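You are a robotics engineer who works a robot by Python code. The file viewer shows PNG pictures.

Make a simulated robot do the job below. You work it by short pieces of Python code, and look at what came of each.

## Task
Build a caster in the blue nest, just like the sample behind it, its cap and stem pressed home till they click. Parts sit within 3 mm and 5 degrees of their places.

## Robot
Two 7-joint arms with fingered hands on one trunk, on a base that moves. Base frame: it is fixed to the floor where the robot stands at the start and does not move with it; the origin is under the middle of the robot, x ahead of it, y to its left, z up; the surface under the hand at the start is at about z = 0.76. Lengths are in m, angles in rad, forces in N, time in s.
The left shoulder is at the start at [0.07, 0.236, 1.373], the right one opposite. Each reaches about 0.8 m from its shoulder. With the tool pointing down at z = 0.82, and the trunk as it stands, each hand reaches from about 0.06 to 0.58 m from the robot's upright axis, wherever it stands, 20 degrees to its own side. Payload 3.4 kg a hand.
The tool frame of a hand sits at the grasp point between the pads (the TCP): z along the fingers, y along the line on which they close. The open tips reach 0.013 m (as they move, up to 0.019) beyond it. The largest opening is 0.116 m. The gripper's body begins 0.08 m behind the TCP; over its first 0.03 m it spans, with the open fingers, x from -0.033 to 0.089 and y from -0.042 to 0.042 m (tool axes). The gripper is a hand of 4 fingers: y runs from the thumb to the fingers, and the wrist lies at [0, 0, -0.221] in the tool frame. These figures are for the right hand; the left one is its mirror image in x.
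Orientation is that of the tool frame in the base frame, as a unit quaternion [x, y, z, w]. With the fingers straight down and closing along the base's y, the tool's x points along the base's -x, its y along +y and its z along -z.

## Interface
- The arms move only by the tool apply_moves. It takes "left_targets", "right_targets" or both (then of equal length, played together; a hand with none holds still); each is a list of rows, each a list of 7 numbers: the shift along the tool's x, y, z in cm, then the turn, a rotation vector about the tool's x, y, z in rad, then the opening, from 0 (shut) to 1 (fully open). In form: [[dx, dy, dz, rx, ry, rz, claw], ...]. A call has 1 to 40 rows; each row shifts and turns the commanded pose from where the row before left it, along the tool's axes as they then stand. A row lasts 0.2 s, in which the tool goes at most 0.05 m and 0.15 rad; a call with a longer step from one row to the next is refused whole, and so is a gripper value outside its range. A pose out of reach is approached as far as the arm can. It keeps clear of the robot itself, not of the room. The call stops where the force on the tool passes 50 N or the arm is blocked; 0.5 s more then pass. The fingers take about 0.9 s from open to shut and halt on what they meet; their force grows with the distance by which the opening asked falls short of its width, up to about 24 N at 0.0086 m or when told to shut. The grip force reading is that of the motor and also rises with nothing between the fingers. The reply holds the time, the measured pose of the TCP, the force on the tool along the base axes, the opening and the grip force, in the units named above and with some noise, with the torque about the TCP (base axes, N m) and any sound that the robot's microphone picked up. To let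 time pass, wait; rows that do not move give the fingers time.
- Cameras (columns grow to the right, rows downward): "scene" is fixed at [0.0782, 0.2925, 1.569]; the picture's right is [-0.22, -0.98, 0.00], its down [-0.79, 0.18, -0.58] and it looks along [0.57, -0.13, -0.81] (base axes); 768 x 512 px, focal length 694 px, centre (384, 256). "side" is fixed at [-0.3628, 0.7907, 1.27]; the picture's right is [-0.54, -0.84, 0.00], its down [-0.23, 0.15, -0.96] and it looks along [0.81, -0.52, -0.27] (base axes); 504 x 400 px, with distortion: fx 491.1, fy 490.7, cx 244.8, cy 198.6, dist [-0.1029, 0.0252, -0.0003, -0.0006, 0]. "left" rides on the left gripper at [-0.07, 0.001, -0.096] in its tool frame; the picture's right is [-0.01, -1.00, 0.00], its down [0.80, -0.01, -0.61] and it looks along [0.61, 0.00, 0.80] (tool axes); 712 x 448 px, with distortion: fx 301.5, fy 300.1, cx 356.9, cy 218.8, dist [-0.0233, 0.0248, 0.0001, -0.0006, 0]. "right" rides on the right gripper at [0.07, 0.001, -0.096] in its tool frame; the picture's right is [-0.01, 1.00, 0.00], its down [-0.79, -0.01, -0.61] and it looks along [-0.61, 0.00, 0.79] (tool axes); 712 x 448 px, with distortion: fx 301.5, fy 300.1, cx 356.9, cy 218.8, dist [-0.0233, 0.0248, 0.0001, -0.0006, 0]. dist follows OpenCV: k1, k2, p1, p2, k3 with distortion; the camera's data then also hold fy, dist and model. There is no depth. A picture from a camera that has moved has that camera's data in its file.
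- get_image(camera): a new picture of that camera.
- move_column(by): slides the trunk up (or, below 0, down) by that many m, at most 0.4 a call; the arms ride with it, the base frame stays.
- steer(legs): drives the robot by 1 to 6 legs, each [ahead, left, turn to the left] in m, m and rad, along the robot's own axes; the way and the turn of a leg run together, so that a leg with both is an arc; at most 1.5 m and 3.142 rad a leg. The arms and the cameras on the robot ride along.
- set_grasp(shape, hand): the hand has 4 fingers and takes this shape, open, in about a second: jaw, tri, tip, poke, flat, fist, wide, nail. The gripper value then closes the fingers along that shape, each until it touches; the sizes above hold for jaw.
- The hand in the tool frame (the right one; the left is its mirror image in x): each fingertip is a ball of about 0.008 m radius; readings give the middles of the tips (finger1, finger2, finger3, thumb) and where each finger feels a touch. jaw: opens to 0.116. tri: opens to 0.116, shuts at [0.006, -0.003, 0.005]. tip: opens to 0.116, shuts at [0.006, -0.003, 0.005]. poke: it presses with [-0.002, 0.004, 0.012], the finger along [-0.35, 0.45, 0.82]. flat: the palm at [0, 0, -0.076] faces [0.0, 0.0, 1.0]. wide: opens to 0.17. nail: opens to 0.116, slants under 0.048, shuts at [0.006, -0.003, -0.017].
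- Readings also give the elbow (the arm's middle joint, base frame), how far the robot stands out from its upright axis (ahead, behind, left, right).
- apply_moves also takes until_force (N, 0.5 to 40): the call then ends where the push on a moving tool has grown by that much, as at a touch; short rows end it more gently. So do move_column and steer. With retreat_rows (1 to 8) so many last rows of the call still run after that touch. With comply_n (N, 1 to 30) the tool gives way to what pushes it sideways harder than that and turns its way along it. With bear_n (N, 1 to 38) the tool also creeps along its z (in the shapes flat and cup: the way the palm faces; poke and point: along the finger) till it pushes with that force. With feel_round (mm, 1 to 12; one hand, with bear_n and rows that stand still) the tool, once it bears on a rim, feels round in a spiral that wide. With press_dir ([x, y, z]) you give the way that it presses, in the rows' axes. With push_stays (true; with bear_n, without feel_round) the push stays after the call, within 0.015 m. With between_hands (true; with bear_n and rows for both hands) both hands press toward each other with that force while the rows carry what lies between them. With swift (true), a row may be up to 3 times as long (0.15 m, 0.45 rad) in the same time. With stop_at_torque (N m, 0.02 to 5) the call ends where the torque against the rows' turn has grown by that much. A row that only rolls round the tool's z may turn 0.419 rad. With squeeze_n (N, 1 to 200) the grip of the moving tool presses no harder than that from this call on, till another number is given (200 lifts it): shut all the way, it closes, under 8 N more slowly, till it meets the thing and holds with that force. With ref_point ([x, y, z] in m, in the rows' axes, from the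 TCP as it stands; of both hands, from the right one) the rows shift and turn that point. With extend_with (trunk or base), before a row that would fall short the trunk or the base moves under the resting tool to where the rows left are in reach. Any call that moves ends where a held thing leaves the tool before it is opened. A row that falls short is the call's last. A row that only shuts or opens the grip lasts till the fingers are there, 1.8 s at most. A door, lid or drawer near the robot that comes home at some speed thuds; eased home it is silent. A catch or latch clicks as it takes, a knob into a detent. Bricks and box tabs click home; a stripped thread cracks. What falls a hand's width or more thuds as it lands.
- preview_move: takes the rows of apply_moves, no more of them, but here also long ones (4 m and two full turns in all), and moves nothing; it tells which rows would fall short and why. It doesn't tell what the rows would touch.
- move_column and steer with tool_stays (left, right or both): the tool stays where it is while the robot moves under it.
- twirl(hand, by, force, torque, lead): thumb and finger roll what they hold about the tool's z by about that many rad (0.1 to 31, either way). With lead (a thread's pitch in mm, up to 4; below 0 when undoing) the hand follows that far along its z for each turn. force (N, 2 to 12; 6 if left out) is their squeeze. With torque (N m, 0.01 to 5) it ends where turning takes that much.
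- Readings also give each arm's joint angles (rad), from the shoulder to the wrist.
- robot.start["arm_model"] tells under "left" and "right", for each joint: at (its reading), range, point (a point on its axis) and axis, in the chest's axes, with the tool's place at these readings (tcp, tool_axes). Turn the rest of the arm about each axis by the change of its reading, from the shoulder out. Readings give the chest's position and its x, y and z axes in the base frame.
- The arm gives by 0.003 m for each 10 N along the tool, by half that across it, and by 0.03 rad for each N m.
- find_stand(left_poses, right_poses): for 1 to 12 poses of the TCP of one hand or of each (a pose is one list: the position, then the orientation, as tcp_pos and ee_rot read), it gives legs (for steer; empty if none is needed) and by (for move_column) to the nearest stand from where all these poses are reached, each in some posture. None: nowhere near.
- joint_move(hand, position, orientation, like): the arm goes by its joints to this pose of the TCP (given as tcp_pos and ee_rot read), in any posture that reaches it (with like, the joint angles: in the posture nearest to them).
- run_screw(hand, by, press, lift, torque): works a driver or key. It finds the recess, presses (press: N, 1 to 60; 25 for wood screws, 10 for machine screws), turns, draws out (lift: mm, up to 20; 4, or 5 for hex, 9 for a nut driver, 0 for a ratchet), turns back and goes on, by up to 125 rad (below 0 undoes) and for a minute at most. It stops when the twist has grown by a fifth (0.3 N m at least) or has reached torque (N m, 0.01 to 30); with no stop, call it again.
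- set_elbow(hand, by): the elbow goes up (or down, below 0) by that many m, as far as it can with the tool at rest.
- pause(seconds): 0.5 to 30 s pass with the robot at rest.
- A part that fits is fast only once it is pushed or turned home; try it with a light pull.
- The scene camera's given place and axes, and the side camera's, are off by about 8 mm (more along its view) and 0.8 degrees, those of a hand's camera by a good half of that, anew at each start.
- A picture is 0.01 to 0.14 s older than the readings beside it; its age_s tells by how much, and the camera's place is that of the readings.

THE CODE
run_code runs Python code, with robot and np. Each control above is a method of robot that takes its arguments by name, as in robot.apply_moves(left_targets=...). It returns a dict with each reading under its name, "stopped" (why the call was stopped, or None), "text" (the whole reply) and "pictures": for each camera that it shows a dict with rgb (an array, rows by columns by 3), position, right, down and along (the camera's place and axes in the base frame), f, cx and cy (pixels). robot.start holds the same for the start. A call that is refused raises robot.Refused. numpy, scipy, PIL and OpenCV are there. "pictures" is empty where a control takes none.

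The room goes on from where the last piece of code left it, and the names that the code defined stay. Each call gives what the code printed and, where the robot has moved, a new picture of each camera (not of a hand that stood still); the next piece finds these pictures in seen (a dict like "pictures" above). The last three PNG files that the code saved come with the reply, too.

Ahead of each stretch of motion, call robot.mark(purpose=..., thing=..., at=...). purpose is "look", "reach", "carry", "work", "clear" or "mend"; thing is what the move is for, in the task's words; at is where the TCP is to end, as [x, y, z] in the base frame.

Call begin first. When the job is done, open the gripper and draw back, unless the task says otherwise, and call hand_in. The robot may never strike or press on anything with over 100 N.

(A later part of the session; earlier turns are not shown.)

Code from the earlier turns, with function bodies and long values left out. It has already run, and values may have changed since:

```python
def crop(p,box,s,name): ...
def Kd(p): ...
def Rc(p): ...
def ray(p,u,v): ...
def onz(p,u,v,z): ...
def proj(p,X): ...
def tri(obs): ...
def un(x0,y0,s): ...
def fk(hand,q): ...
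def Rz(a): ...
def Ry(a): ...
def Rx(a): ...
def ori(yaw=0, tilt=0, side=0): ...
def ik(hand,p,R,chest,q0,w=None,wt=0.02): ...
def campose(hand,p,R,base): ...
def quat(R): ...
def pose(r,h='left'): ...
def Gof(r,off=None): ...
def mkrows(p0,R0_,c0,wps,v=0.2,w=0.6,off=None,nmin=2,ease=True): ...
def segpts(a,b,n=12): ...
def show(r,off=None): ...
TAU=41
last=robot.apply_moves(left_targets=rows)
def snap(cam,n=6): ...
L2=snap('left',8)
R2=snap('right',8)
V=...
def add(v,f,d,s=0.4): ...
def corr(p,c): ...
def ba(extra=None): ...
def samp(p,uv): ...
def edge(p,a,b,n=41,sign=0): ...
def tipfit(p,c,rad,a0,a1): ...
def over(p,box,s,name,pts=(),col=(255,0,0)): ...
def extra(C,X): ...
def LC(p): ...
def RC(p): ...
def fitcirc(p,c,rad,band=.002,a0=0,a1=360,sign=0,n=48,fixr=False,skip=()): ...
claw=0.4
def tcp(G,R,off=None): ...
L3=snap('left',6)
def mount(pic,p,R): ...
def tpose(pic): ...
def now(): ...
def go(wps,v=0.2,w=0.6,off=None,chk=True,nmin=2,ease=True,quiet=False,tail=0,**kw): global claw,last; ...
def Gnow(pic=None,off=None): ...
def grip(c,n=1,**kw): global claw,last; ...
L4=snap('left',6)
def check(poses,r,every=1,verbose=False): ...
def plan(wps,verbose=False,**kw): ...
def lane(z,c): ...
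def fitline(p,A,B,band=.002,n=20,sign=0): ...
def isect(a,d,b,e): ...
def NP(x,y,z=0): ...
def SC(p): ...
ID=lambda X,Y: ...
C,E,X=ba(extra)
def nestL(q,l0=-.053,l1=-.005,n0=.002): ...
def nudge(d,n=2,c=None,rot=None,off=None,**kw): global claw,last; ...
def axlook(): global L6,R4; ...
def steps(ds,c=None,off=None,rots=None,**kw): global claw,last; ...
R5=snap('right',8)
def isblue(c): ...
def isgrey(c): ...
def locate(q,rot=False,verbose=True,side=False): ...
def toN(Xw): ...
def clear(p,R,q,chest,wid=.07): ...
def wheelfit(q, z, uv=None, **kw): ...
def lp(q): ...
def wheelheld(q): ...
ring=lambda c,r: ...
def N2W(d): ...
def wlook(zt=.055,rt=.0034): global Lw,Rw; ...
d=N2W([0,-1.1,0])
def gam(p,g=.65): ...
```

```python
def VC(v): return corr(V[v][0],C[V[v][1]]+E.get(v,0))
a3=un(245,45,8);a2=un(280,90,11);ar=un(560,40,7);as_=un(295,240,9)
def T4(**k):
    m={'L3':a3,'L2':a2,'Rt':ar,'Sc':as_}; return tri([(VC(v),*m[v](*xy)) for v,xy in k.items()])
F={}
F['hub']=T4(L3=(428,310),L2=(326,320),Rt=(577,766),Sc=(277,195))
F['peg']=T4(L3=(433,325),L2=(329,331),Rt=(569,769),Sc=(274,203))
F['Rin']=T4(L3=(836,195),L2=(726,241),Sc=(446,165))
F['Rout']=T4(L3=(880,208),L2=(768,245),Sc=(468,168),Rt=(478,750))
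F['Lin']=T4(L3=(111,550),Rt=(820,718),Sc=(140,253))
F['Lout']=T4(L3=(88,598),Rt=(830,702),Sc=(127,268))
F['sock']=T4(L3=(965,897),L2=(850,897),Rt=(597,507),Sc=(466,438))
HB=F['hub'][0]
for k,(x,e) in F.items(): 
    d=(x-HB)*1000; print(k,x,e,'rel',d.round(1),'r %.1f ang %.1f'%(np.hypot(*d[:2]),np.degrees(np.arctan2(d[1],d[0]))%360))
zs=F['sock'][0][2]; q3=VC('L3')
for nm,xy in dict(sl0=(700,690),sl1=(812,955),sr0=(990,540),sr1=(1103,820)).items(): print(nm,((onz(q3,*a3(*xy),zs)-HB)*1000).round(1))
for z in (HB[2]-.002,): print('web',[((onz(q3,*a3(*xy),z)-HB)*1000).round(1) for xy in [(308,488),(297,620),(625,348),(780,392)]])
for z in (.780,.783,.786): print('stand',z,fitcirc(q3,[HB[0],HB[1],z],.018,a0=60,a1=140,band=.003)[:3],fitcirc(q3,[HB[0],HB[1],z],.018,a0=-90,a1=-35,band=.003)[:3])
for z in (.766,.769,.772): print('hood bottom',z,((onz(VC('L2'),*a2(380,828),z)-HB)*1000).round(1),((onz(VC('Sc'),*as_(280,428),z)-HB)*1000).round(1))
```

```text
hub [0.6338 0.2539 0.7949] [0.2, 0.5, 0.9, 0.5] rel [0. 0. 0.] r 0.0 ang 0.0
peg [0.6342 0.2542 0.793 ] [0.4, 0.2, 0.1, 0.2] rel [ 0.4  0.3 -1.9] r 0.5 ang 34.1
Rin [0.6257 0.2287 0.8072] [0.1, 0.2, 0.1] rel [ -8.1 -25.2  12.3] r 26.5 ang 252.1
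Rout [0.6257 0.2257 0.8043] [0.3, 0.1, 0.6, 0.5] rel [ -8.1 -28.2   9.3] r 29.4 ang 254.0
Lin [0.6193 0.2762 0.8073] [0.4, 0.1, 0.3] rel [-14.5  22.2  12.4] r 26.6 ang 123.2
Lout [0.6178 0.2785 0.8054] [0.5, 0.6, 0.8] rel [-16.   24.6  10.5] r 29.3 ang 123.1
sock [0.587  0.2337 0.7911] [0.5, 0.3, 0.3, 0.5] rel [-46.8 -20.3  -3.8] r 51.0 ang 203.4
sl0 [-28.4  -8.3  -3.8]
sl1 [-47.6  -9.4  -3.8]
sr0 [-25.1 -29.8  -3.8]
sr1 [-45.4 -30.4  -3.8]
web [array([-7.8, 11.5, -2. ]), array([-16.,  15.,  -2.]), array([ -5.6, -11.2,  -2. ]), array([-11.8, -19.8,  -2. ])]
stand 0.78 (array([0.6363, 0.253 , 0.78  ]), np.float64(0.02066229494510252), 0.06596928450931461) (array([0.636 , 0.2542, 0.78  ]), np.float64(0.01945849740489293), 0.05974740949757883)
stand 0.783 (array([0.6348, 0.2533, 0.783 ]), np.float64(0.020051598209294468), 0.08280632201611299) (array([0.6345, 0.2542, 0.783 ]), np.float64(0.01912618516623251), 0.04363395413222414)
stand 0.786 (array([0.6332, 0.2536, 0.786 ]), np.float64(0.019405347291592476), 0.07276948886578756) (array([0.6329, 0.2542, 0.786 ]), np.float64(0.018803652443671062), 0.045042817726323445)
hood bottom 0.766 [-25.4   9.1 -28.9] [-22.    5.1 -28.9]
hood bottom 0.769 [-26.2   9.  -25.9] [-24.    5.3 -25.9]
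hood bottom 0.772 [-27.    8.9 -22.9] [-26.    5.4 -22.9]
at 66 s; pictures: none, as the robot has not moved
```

```python
def ontool(pic,u,v,x):
    q=LC(pic); p,R=tpose(pic); o,r=ray(q,u,v); o=R.T@(o-p); r=R.T@r; return ((o+r*(x-o[0])/r[0])*1000).round(1)
for nm,pic,pts in [('w24',L3,[(307.4,235.5,.019),(285,259,.019),(303.3,160.6,-.019),(268,180,-.019),(190,225,-.019),(400,237,.019),(428,263,.019),(408.3,162.6,-.019),(443,183,-.019),(528,232,-.019)]),
                   ('w47',L2,[(284.5,236.2,.019),(258,259,.019),(271,160.3,-.019),(236,181,-.019),(438.8,163.4,-.019),(474,188,-.019),(562,240,-.019)]),
                   ('shut',L4,[(308,259,.019),(409,263,.019),(304,179,-.019),(404,182,-.019),(492,225,-.019)])]:
    print(nm,[list(ontool(pic,*a)) for a in pts])
crop(L3,(380,130,600,350),5,'a.png'); crop(R5,(320,290,460,400),7,'b.png')
```

```text
w24 [[np.float64(19.0), np.float64(20.9), np.float64(4.9)], [np.float64(19.0), np.float64(28.1), np.float64(-10.0)], [np.float64(-19.0), np.float64(19.0), np.float64(2.9)], [np.float64(-19.0), np.float64(28.5), np.float64(-11.4)], [np.float64(-19.0), np.float64(43.6), np.float64(-35.3)], [np.float64(19.0), np.float64(-20.5), np.float64(4.6)], [np.float64(19.0), np.float64(-30.1), np.float64(-11.4)], [np.float64(-19.0), np.float64(-19.4), np.float64(2.4)], [np.float64(-19.0), np.float64(-28.9), np.float64(-11.9)], [np.float64(-19.0), np.float64(-45.9), np.float64(-36.7)]]
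w47 [[np.float64(19.0), np.float64(31.0), np.float64(4.2)], [np.float64(19.0), np.float64(39.1), np.float64(-10.1)], [np.float64(-19.0), np.float64(30.7), np.float64(2.8)], [np.float64(-19.0), np.float64(38.7), np.float64(-12.3)], [np.float64(-19.0), np.float64(-30.6), np.float64(2.2)], [np.float64(-19.0), np.float64(-38.3), np.float64(-14.7)], [np.float64(-19.0), np.float64(-53.3), np.float64(-39.7)]]
shut [[np.float64(19.0), np.float64(18.8), np.float64(-9.8)], [np.float64(19.0), np.float64(-22.3), np.float64(-11.5)], [np.float64(-19.0), np.float64(16.9), np.float64(-10.5)], [np.float64(-19.0), np.float64(-16.1), np.float64(-11.6)], [np.float64(-19.0), np.float64(-37.2), np.float64(-33.8)]]
at 66 s; pictures: a.png, b.png
```

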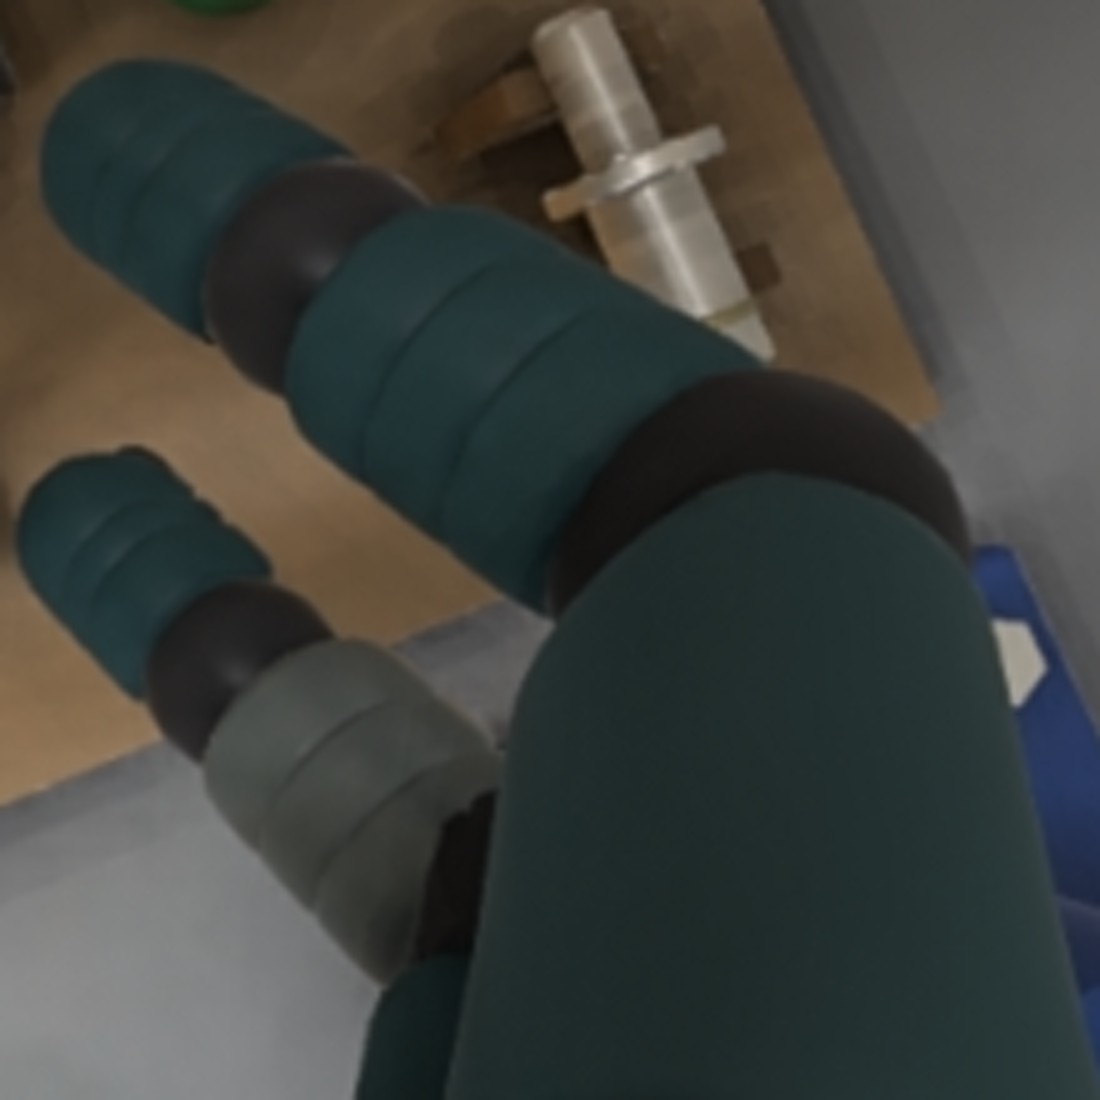

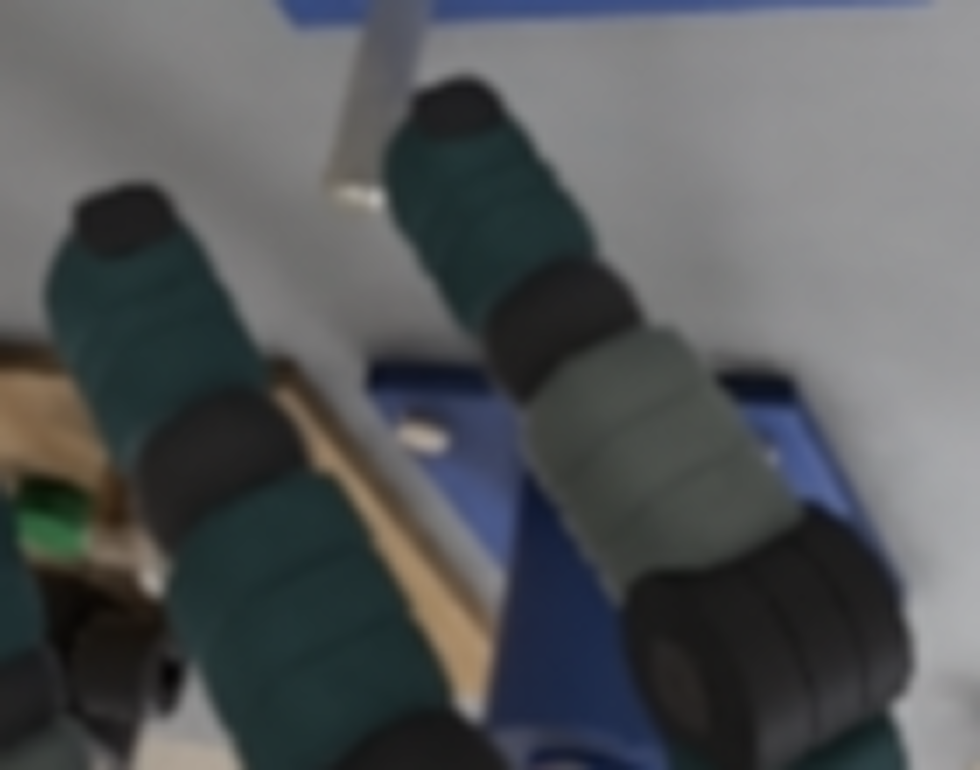

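```python
GB=np.array([0.6218,0.2521,0.7925]); Rbd=ori(8.5,30)
G0=Gnow()
def lane2(z,c,t): return [((0.415,0.30,z),ori(-45,t),c),((0.345,0.215,z),ori(-66,t),c),((0.34,0.09,z),ori(-62,t),c)]
p0,Rr=now()
W=[(G0+[0,0,.025],Rr,.56),(G0+[-.002,.002,.06],ori(-3,TAU),.56),((0.385,-0.005,0.864),ori(-28,TAU),.56)]+lane2(0.864,.56,TAU)[::-1]+[((0.51,0.30,0.852),ori(-20,35),.56),((0.59,0.272,0.835),ori(3,30),.56),((GB[0],GB[1],0.822),Rbd,.56)]
claw_=claw; claw=.56
plan(W,verbose=True,v=0.2); claw=claw_
for z in (0.86,0.803):
    rows,poses=mkrows(p0,Rr,0,[((0.412,-0.059,z),ori(9,30),0)]); check(poses,last); print(robot.preview_move(left_targets=rows)['text'])
rows,poses=mkrows(*poses[-1],0,[(GB,Rbd,0)]); q_,e=ik('left',*poses[-1],np.array(last['chest position']),[.4,.6,-.5,1.5,.3,-.9,2.2],wt=.01); print(q_,e,clear(*poses[-1],q_,np.array(last['chest position'])))
```

```text
28 rows
[ 0.425 -0.059  0.796] post 0.140 [ 0.13 -0.08 -0.95  1.66 -0.53 -1.39  2.54] [0.119 0.187 0.937]
[ 0.425 -0.059  0.818] post 0.142 [ 0.13 -0.09 -0.95  1.72 -0.52 -1.45  2.5 ] [0.121 0.185 0.938]
[ 0.422 -0.056  0.849] post 0.140 [ 0.15 -0.07 -0.94  1.84 -0.46 -1.5   2.39] [0.125 0.191 0.937]
[ 0.415 -0.048  0.857] post 0.132 [ 0.14  0.01 -0.94  1.94 -0.37 -1.49  2.29] [0.123 0.212 0.934]
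[ 0.404 -0.033  0.861] post 0.120 [ 0.11  0.11 -0.92  2.06 -0.26 -1.46  2.2 ] [0.117 0.24  0.933]
[ 0.392 -0.016  0.864] post 0.107 [ 0.09  0.23 -0.89  2.17 -0.14 -1.42  2.1 ] [0.111 0.273 0.935]
[0.382 0.001 0.864] post 0.095 [ 0.07  0.35 -0.85  2.25  0.   -1.37  2.01] [0.106 0.305 0.941]
[0.37  0.016 0.864] post 0.085 [ 0.06  0.47 -0.81  2.32  0.16 -1.3   1.9 ] [0.103 0.338 0.952]
[0.359 0.032 0.864] post 0.076 [ 0.05  0.61 -0.76  2.36  0.35 -1.21  1.78] [0.101 0.372 0.969]
[0.349 0.05  0.864] post 0.068 [ 0.04  0.74 -0.71  2.39  0.54 -1.12  1.66] [0.099 0.404 0.991]
[0.342 0.071 0.864] post 0.060 [ 0.02  0.88 -0.65  2.4   0.72 -1.03  1.53] [0.096 0.431 1.015]
[0.34  0.096 0.864] post 0.049 [-0.01  1.   -0.59  2.4   0.87 -0.94  1.43] [0.091 0.455 1.043]
[0.341 0.132 0.864] post 0.034 [-0.07  1.19 -0.5   2.39  1.07 -0.8   1.31] [0.085 0.481 1.088]
[0.342 0.175 0.864] post 0.036 [-0.14  1.44 -0.45  2.35  1.35 -0.59  1.12] [0.087 0.502 1.151]
[0.345 0.214 0.864] post 0.046 [-0.11  1.64 -0.52  2.29  1.72 -0.43  0.81] [0.093 0.506 1.204]
[0.357 0.248 0.864] post 0.064 [-0.03  1.72 -0.63  2.23  1.99 -0.38  0.58] [0.092 0.505 1.226]
[0.382 0.281 0.864] post 0.088 [ 0.    1.73 -0.65  2.15  2.07 -0.34  0.59] [0.091 0.505 1.23 ]
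[0.41  0.299 0.864] post 0.075 [-0.05  1.7  -0.57  2.1   1.88 -0.32  0.87] [0.093 0.506 1.221]
[0.434 0.3   0.863] post 0.061 [-0.01  1.58 -0.53  2.08  1.51 -0.4   1.28] [0.093 0.506 1.191]
[0.458 0.3   0.86 ] post 0.055 [ 0.07  1.42 -0.51  2.04  1.25 -0.57  1.54] [0.097 0.501 1.151]
[0.483 0.3   0.856] post 0.051 [ 0.18  1.26 -0.53  1.98  1.09 -0.75  1.68] [0.11  0.489 1.113]
[0.507 0.3   0.852] post 0.056 [ 0.28  1.13 -0.56  1.9   0.96 -0.89  1.8 ] [0.128 0.473 1.084]
[0.53  0.298 0.849] post 0.059 [ 0.38  1.   -0.6   1.82  0.85 -1.01  1.9 ] [0.15  0.455 1.063]
[0.551 0.29  0.845] post 0.066 [ 0.47  0.88 -0.63  1.73  0.75 -1.11  2.  ] [0.173 0.433 1.048]
[0.573 0.28  0.84 ] post 0.061 [ 0.56  0.76 -0.67  1.62  0.66 -1.18  2.1 ] [0.199 0.408 1.037]
[0.597 0.268 0.833] post 0.048 [ 0.63  0.64 -0.7   1.48  0.57 -1.21  2.17] [0.222 0.382 1.031]
[0.616 0.256 0.825] post 0.044 [ 0.69  0.56 -0.73  1.36  0.51 -1.2   2.21] [0.239 0.361 1.03 ]
[0.622 0.252 0.822] post 0.044 [ 0.7   0.52 -0.74  1.32  0.49 -1.2   2.22] [0.244 0.353 1.03 ]
min clearance post 0.034 shelf 0.028 ikerr 0.0002 maxq4 2.40 end q [ 0.7   0.52 -0.74  1.32  0.49 -1.2   2.22] elbow [0.244 0.353 1.03 ]
every row is in reach
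left fingertips at the last pose, as now bent (base frame): [[0.653, 0.264, 0.841], [0.617, 0.282, 0.822], [0.625, 0.225, 0.822], [0.654, 0.253, 0.842]]
min clearance post 0.141 shelf 0.162 ikerr 0.0000 maxq4 1.73 end q [ 0.18 -0.25 -0.85  1.73 -0.47 -1.74  2.45] elbow [0.135 0.143 0.952]
every row is in reach
left fingertips at the last pose, as now bent (base frame): [[0.443, -0.047, 0.878], [0.407, -0.029, 0.859], [0.416, -0.086, 0.859], [0.444, -0.058, 0.879]]
min clearance post 0.132 shelf 0.192 ikerr 0.0000 maxq4 1.64 end q [ 0.15 -0.21 -0.86  1.62 -0.46 -1.58  2.53] elbow [0.125 0.155 0.946]
every row is in reach
left fingertips at the last pose, as now bent (base frame): [[0.443, -0.047, 0.821], [0.407, -0.029, 0.802], [0.416, -0.086, 0.802], [0.444, -0.058, 0.822]]
[ 0.6101  0.4114 -0.5795  1.2431  0.3653 -1.1599  2.1234] 4.646393037605222e-05 (np.float64(0.03963225978603844), np.float64(0.048203751019890176), array([0.2354, 0.3275, 1.0068]))
at 71 s; pictures: scene, side
```

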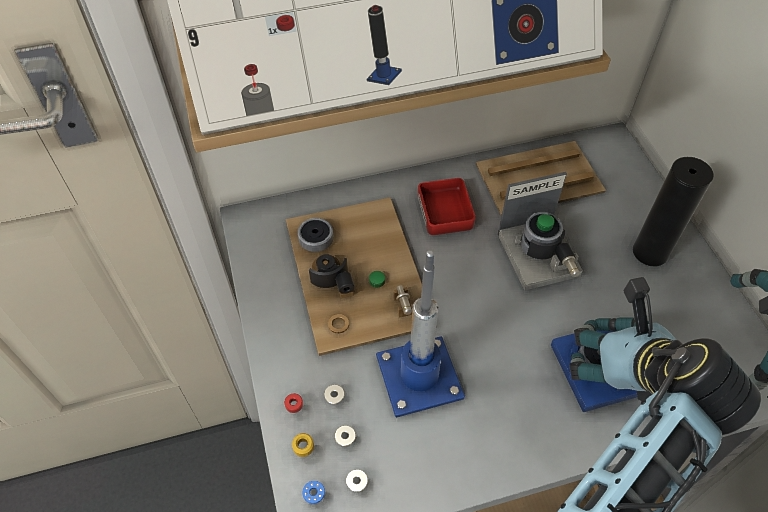

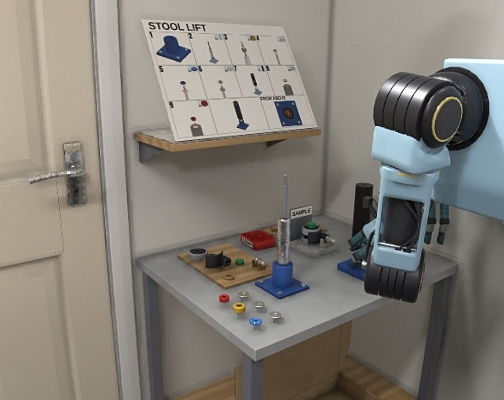

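```python
robot.mark(purpose='clear',thing='first wheel',at=tcp(G0+[0,0,.06],Rr))
grip(.56)
G0=Gnow(); p0,Rr=now()
W=[(G0+[0,0,.025],Rr,.56),(G0+[-.002,.002,.06],ori(-3,TAU),.56),((0.385,-0.005,0.864),ori(-28,TAU),.56)]+lane2(0.864,.56,TAU)[::-1]+[((0.51,0.30,0.85),ori(-20,35),.56),((0.59,0.272,0.83),ori(3,30),.58),((GB[0],GB[1],0.819),Rbd,.58)]
robot.mark(purpose='reach',thing='body',at=tcp(GB,Rbd))
go(W,v=0.19,chk=False)
L12=snap('left',6); R7=snap('right',6); print(Gnow(L12))
over(gam(L12),(240,130,480,350),5,'a.png',list(proj(LC(L12),[Gnow(L12),GB]))); crop(R7,(320,205,460,345),7,'b.png')
```

```text
t 72.2 stop None G [ 0.423  -0.0582  0.7862] rpy [-40.96   0.04   0.87] F [-0.1, -0.2, 0.2] M [-0.03, 0.0, 0.0] w 0.0648 gf 0.1 elbow [0.1198, 0.1888, 0.9368]
   tips [[-0.0188, 0.0397, 0.005], [0.0191, 0.0403, 0.0043], [0.0193, -0.0417, 0.0039], [-0.019, -0.0396, 0.0054]] q [0.119, -0.08, -0.963, 1.642, -0.541, -1.37, 2.559] chest [0.0015, -0.0024, 1.2027]
   >> left joints allow a turn about the tool's z of: [6.283, -0.175]
t 79.2 stop None G [0.6214 0.2524 0.8186] rpy [-30.11   0.07   8.57] F [-0.2, 0.3, 0.2] M [0.03, 0.03, 0.0] w 0.0663 gf 0.1 elbow [0.2424, 0.3458, 1.0196]
   tips [[-0.0189, 0.041, 0.0054], [0.0191, 0.0403, 0.0043], [0.0193, -0.0417, 0.0039], [-0.019, -0.0407, 0.0057]] q [0.649, 0.485, -0.653, 1.344, 0.426, -1.223, 2.196] chest [0.0022, 0.0008, 1.204]
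   >> left joints allow a turn about the tool's z of: [5.76, -1.396]
[0.6221 0.253  0.8187]
at 79 s; pictures: scene, left, side, a.png, b.png
```

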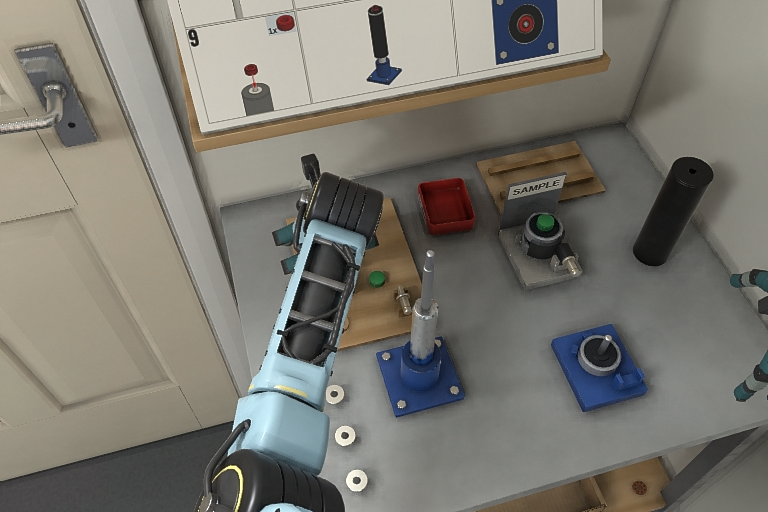

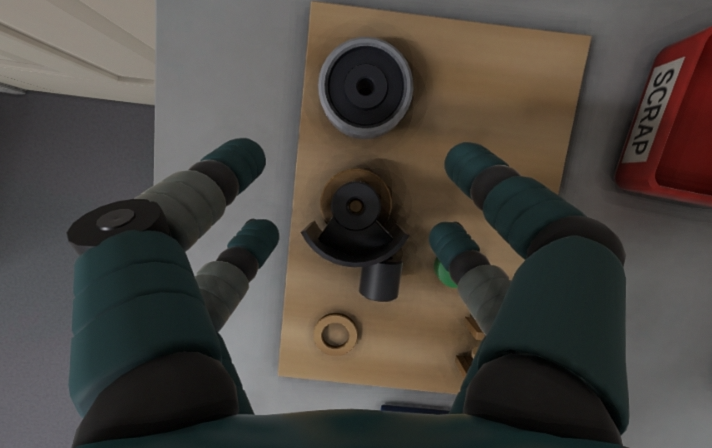

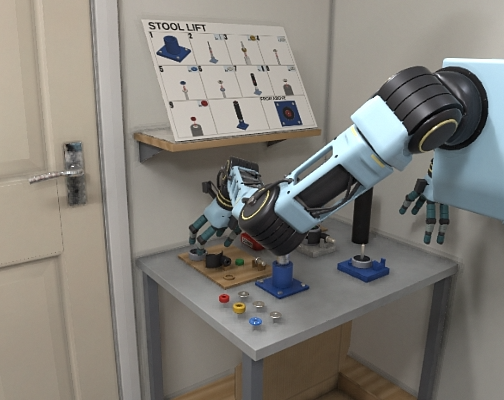

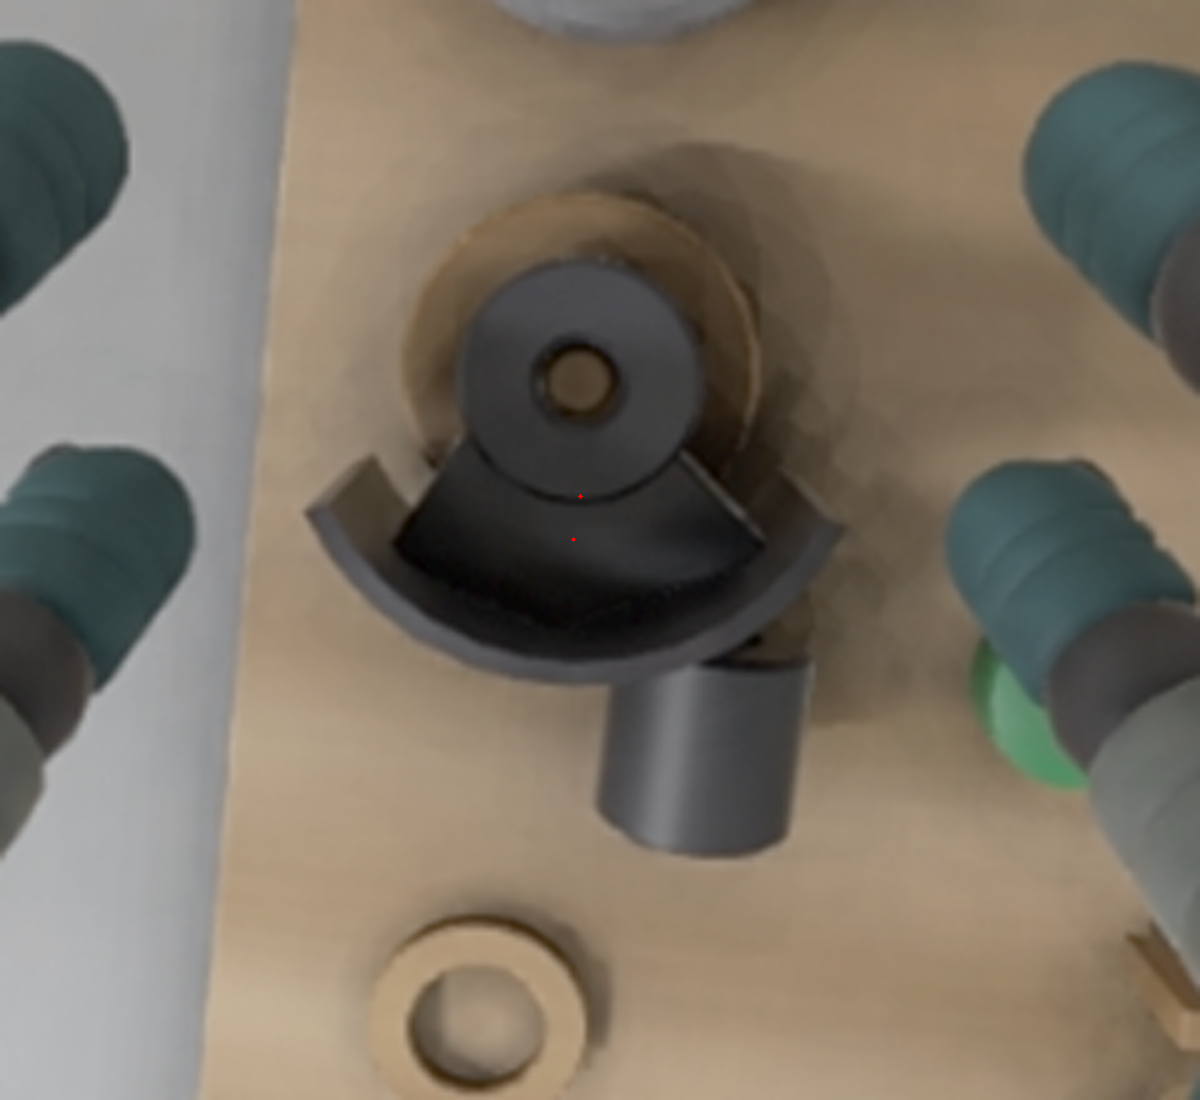

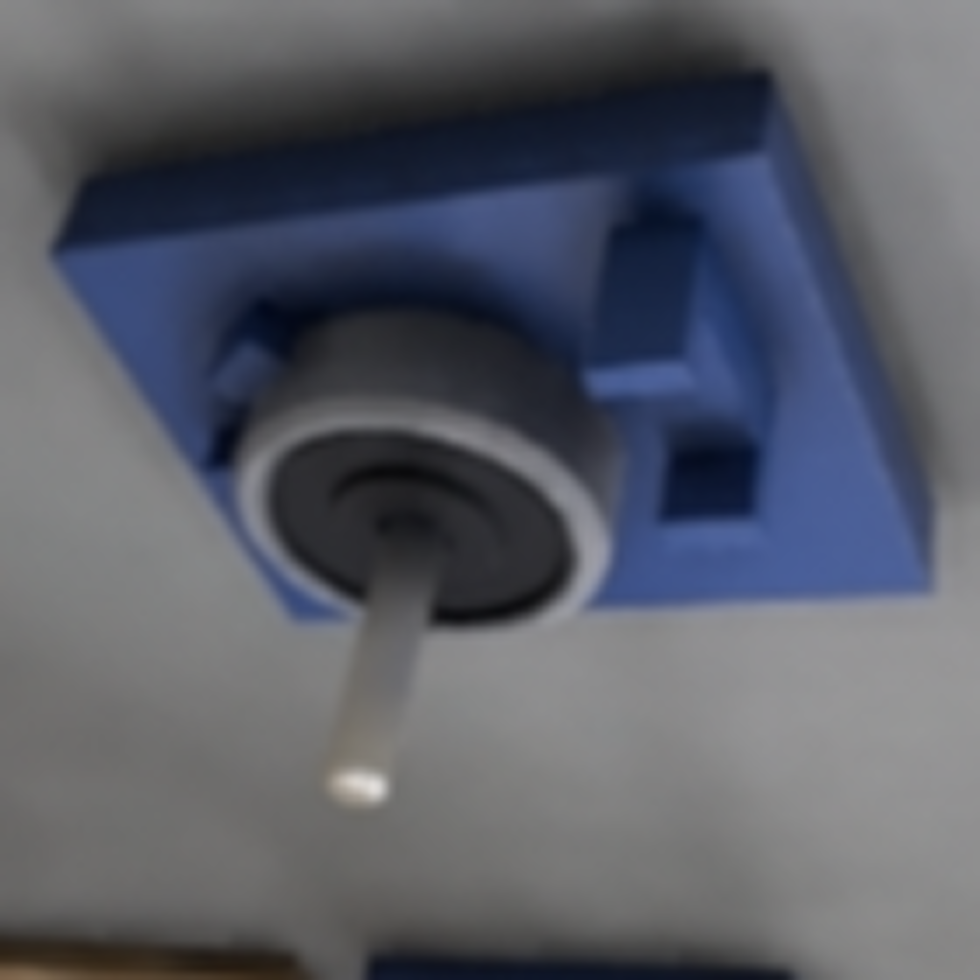

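```python
q=LC(L12); f5=un(240,130,5); G=Gnow(L12)
cl=onz(q,*f5(306,513),.8055); cr=onz(q,*f5(846,528),.8055)
hc,hr,e,p1=fitcirc(q,onz(q,*f5(579,380),.7945),.0125,band=.0012,a0=-100,a1=110,sign=1); print('hub',hc,hr,e)
ho,hor,e,p2=fitcirc(q,[hc[0],hc[1],.8055],.0295,band=.0012,a0=128,a1=190,sign=1); print('hood',ho,hor,e)
print('corners',cl,cr,'rel',((cl-hc)*1000).round(1),((cr-hc)*1000).round(1),'width',np.linalg.norm(cl-cr),'psi',np.degrees(np.arctan2(*(cl-cr)[[1,0]]))-90)
a,d,e,p3=fitline(q,hc+[-.031,-.0085,-.005],hc+[-.044,-.0092,-.005],band=.0015); b,d2,e2,p4=fitline(q,hc+[-.028,-.030,-.005],hc+[-.043,-.0305,-.005],band=.0015)
print('socket sides',((a-hc)*1000).round(1),np.degrees(np.arctan2(-d[1],-d[0])),((b-hc)*1000).round(1),np.degrees(np.arctan2(-d2[1],-d2[0])))
print('G',G,'mid',(cl+cr)/2)
over(gam(L12),(290,170,420,310),8,'a.png',p1+p2+p3+p4+list(proj(q,[cl,cr])))
```

```text
hub [0.6333 0.2537 0.7945] 0.013931492839118022 0.13467503319125868
hood [0.6336 0.2545 0.8055] 0.029034164638022105 0.03512701188407344
corners [0.6179 0.2787 0.8055] [0.625  0.2263 0.8055] rel [-15.5  25.   11. ] [ -8.4 -27.4  11. ] width 0.05285386831314707 psi 7.729212979679602
socket sides [-31.   -8.3  -5. ] 2.3302688724294316 [-28.  -29.4  -5. ] 5.288388871321007
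G [0.6221 0.253  0.8187] mid [0.6214 0.2525 0.8055]
at 79 s; pictures: a.png
```

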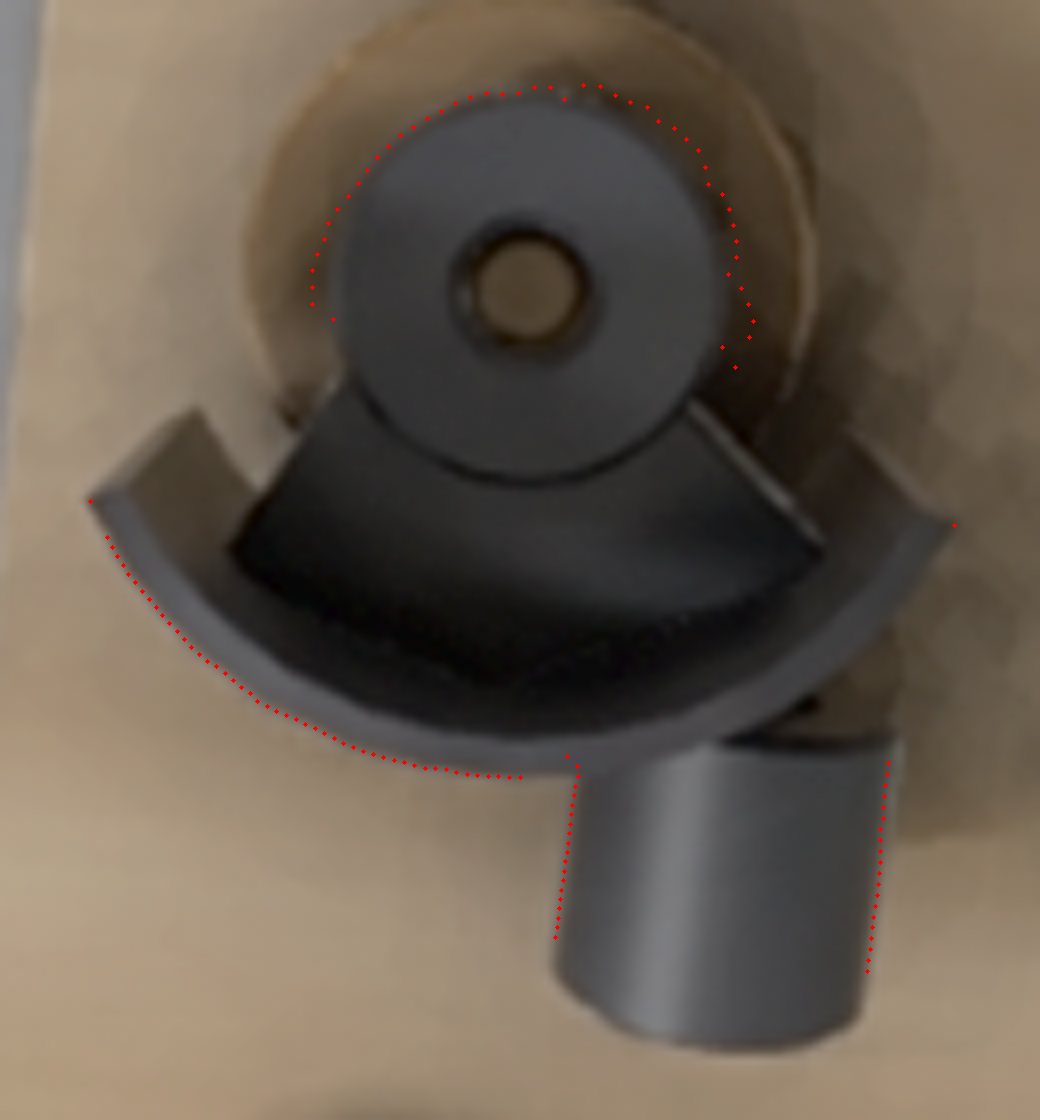

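```python
steps([[-.0002,-.0002,-.005],[0,0,-.009],[0,0,-.008],[0,0,-.004]],c=.57)
L13=snap('left',5); q=LC(L13); G=Gnow(L13)
ho,hor,e,p2=fitcirc(q,[.6336,.2545,.8055],.029,band=.002,a0=128,a1=190,sign=1,fixr=True); print('hood',ho,hor,e,'G',G)
hb=np.array([ho[0],ho[1],G[2]]); p,R=tpose(L13)
cs=[hb+[-.0158,.0243,0],hb+[-.0087,-.0281,0]]; print('corners in tool',[((R.T@(c-G))*1000).round(1) for c in cs])
over(gam(L13),(240,130,480,350),5,'a.png',p2+list(proj(q,cs+[G+R@[0,.033,0],G+R@[0,-.033,0],G])))
```

```text
t 80.5 stop None G [0.6217 0.2526 0.7932] rpy [-30.11   0.07   8.57] F [0.1, 0.1, 0.6] M [0.01, -0.04, -0.02] w 0.0663 gf 0.1 elbow [0.2401, 0.3445, 1.0148]
   tips [[-0.0189, 0.041, 0.0054], [0.0191, 0.0403, 0.0043], [0.0193, -0.0417, 0.0039], [-0.019, -0.0407, 0.0057]] q [0.646, 0.473, -0.693, 1.274, 0.421, -1.147, 2.21] chest [0.0038, 0.0004, 1.2028]
   >> left joints allow a turn about the tool's z of: [5.76, -1.396]
   asked [ -0.2  -0.2 -26. ] true [  0.28  -2.04 -26.68] turn [-0.02  0.05 -0.02] now [0.6224 0.2509 0.792 ]
hood [0.6331 0.2531 0.8055] 0.029 0.027431252267291144 G [0.6224 0.2509 0.792 ]
corners in tool [array([ 0.9, 26.9, -0.5]), array([  1.7, -26. ,  -1. ])]
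at 80 s; pictures: scene, left, side, a.png
```

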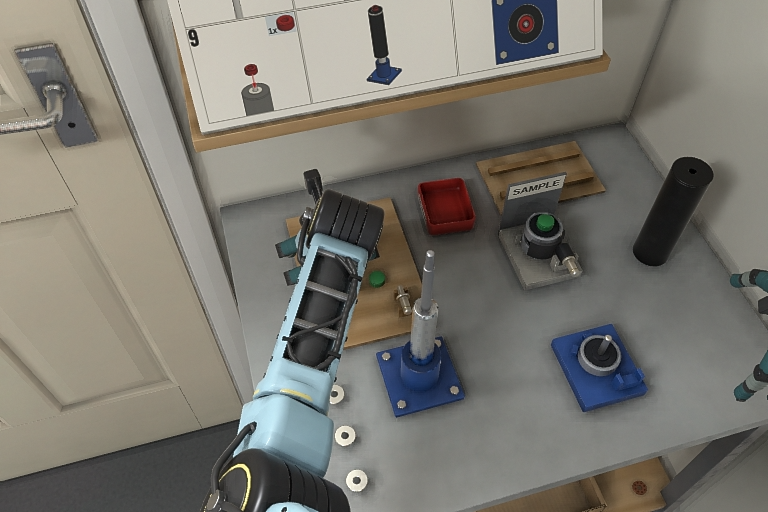

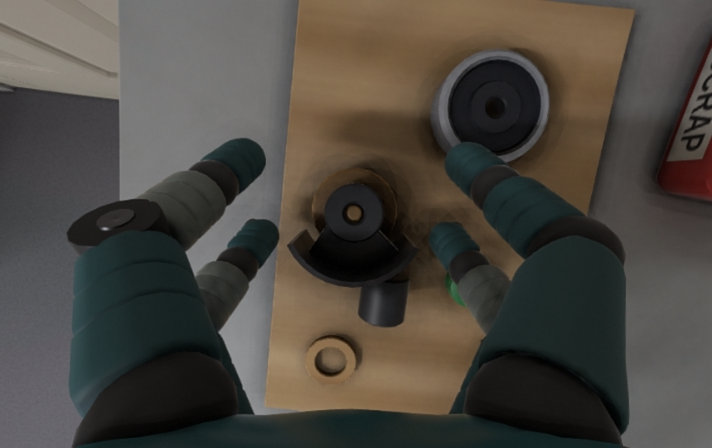

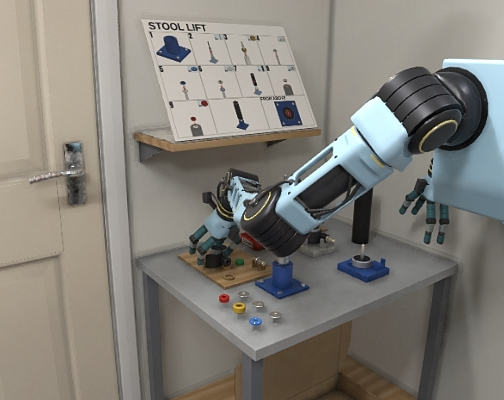

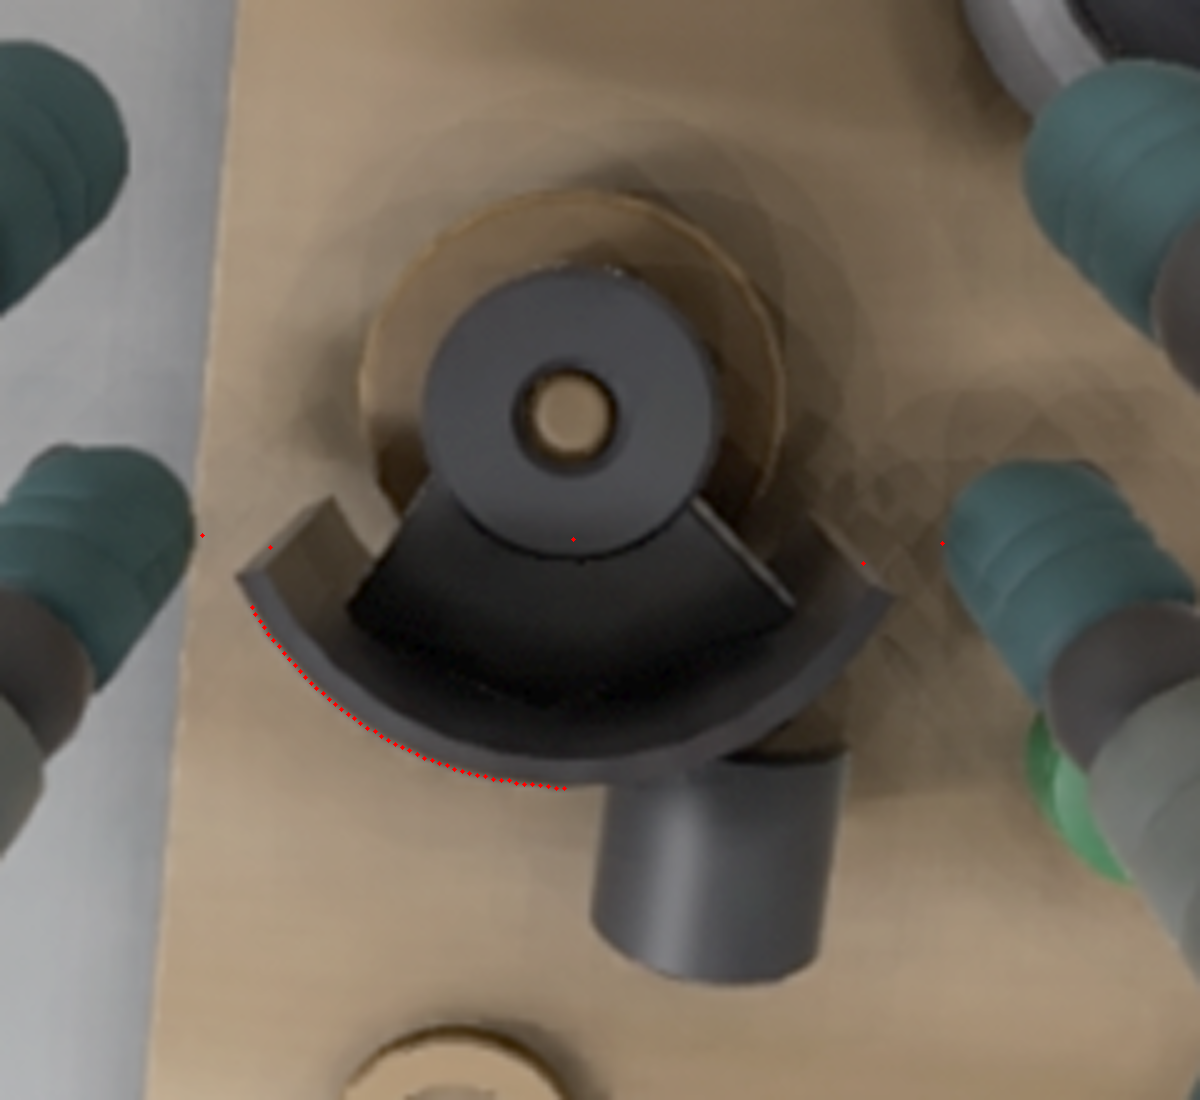

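```python
cA,e,pts=wheelfit(q,.786,uv=(495,106)); print('wheel A now',cA,e)
h=Rz(8.5)@[-.0016,0.0003,0]
steps([h*.7,h*.3,[0,0,0],[0,0,0]],c=[.55,.52,.33,.33],squeeze_n=16)
L14=snap('left',5); q=LC(L14); G=Gnow(L14)
ho,hor,e,p2=fitcirc(q,ho,.029,band=.002,a0=140,a1=190,sign=1,fixr=True); print('hood',ho,hor,e,'G',G)
over(gam(L14),(240,130,480,350),5,'a.png',p2+list(proj(q,[G])))
```

```text
wheel A now [0.6897 0.1986 0.7845] 0.1157428227889728
t 82.8 stop None G [0.6199 0.2524 0.7935] rpy [-30.11   0.07   8.57] F [-0.7, 0.0, -0.3] M [-0.01, 0.01, 0.01] w 0.0382 gf 0.0 elbow [0.2387, 0.3453, 1.0151]
   tips [[-0.0195, 0.0264, 0.0049], [0.0193, 0.0283, 0.0052], [0.019, -0.0282, 0.0068], [-0.0189, -0.0272, 0.0049]] q [0.641, 0.478, -0.691, 1.286, 0.421, -1.152, 2.211] chest [0.0036, 0.0004, 1.2028]
   >> left_touch: [-, [0.017, 0.0202, 0.0064], [0.0196, -0.0236, 0.0086], -]
   >> left joints allow a turn about the tool's z of: [5.76, -1.396]
   asked [-1.63  0.06  0.  ] true [-1.4   1.56  0.47] turn [ 0.15 -0.05 -0.07] now [0.621  0.2525 0.7925]
hood [0.63   0.2482 0.8055] 0.029 0.31947152699334636 G [0.621  0.2525 0.7925]
at 83 s; pictures: scene, left, side, a.png
```

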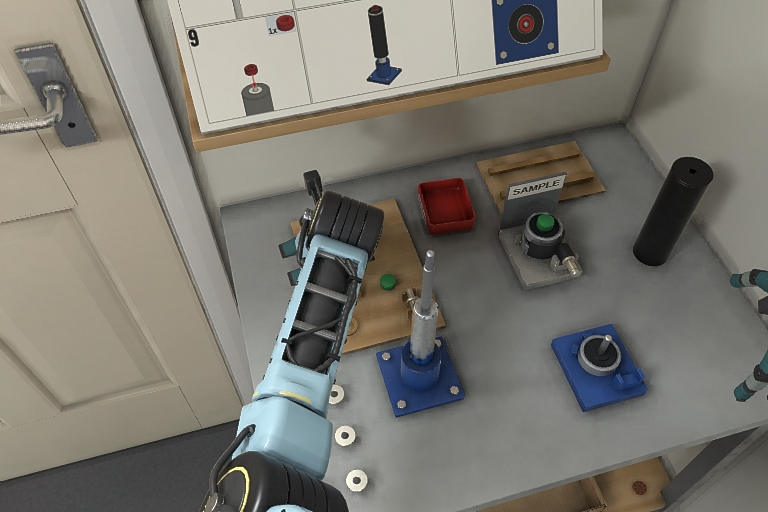

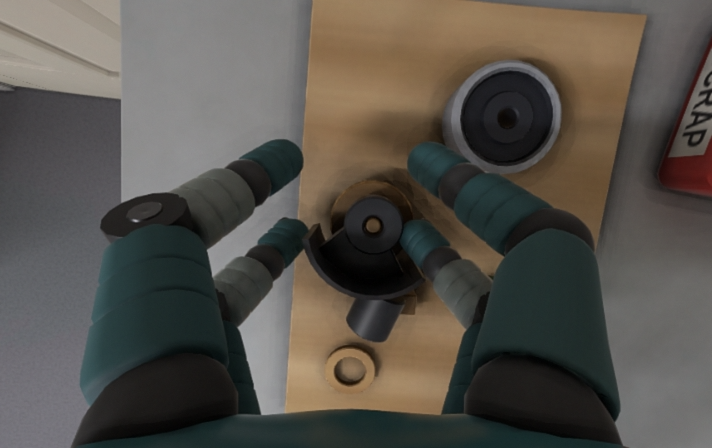

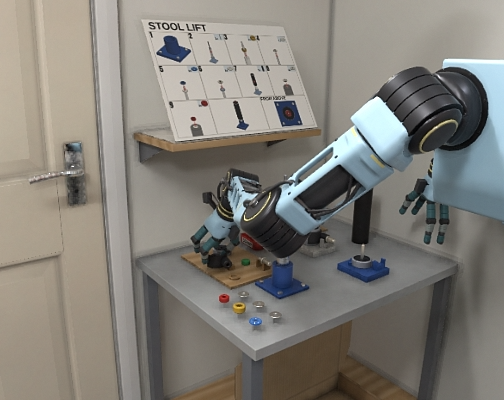

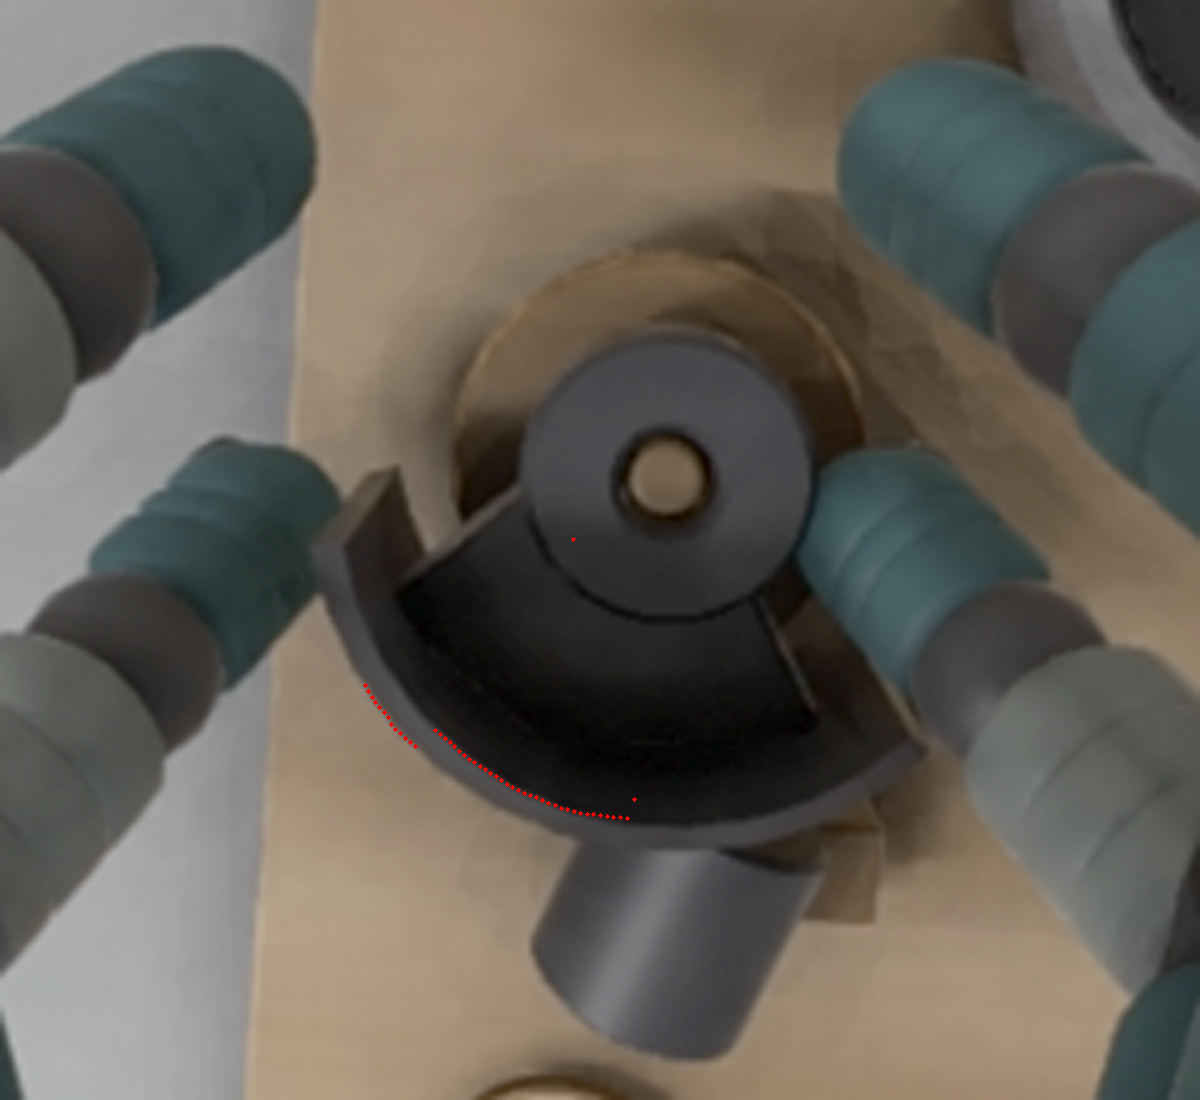

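```python
R8=snap('right',8); Sc3=snap('scene',6)
q=LC(L14); f5=un(240,130,5)
hc=onz(q,*f5(667,478),.7945); cl=onz(q,*f5(311,545),.8055); cr=onz(q,*f5(927,753),.8055)
print('hub',hc,'corners rel',((cl-hc)*1000).round(1),((cr-hc)*1000).round(1),'width',np.linalg.norm(cl-cr),'psi',np.degrees(np.arctan2(*(cl-cr)[[1,0]]))-90)
ho,hor,e,p2=fitcirc(q,[hc[0],hc[1],.8055],.029,band=.0015,a0=115,a1=172,sign=1); print('hood',ho,hor,e)
print('socket end',((onz(q,*f5(625,1005),.7895)-hc)*1000).round(1))
print('board corners',onz(q,646,15,.766),'before',onz(LC(L13),634,9,.766),'ring',onz(q,351,369,.772),onz(LC(L13),331,359,.772))
crop(gam(R8),(270,335,400,425),9,'a.png'); crop(gam(R7),(270,335,400,425),9,'b.png'); over(gam(L14),(290,170,440,350),6,'c.png',p2)
```

```text
hub [0.628  0.2453 0.7945] corners rel [-8.5 28.2 11. ] [-17.6 -24.   11. ] width 0.053045159827217477 psi -9.935185372423831
hood [0.6278 0.2454 0.8055] 0.029301989493583296 0.03860631715992685
socket end [-51.6  -5.1  -5. ]
board corners [0.7475 0.1298 0.766 ] before [0.7507 0.1349 0.766 ] ring [0.5441 0.2417 0.772 ] [0.5498 0.2517 0.772 ]
at 83 s; pictures: a.png, b.png, c.png
```

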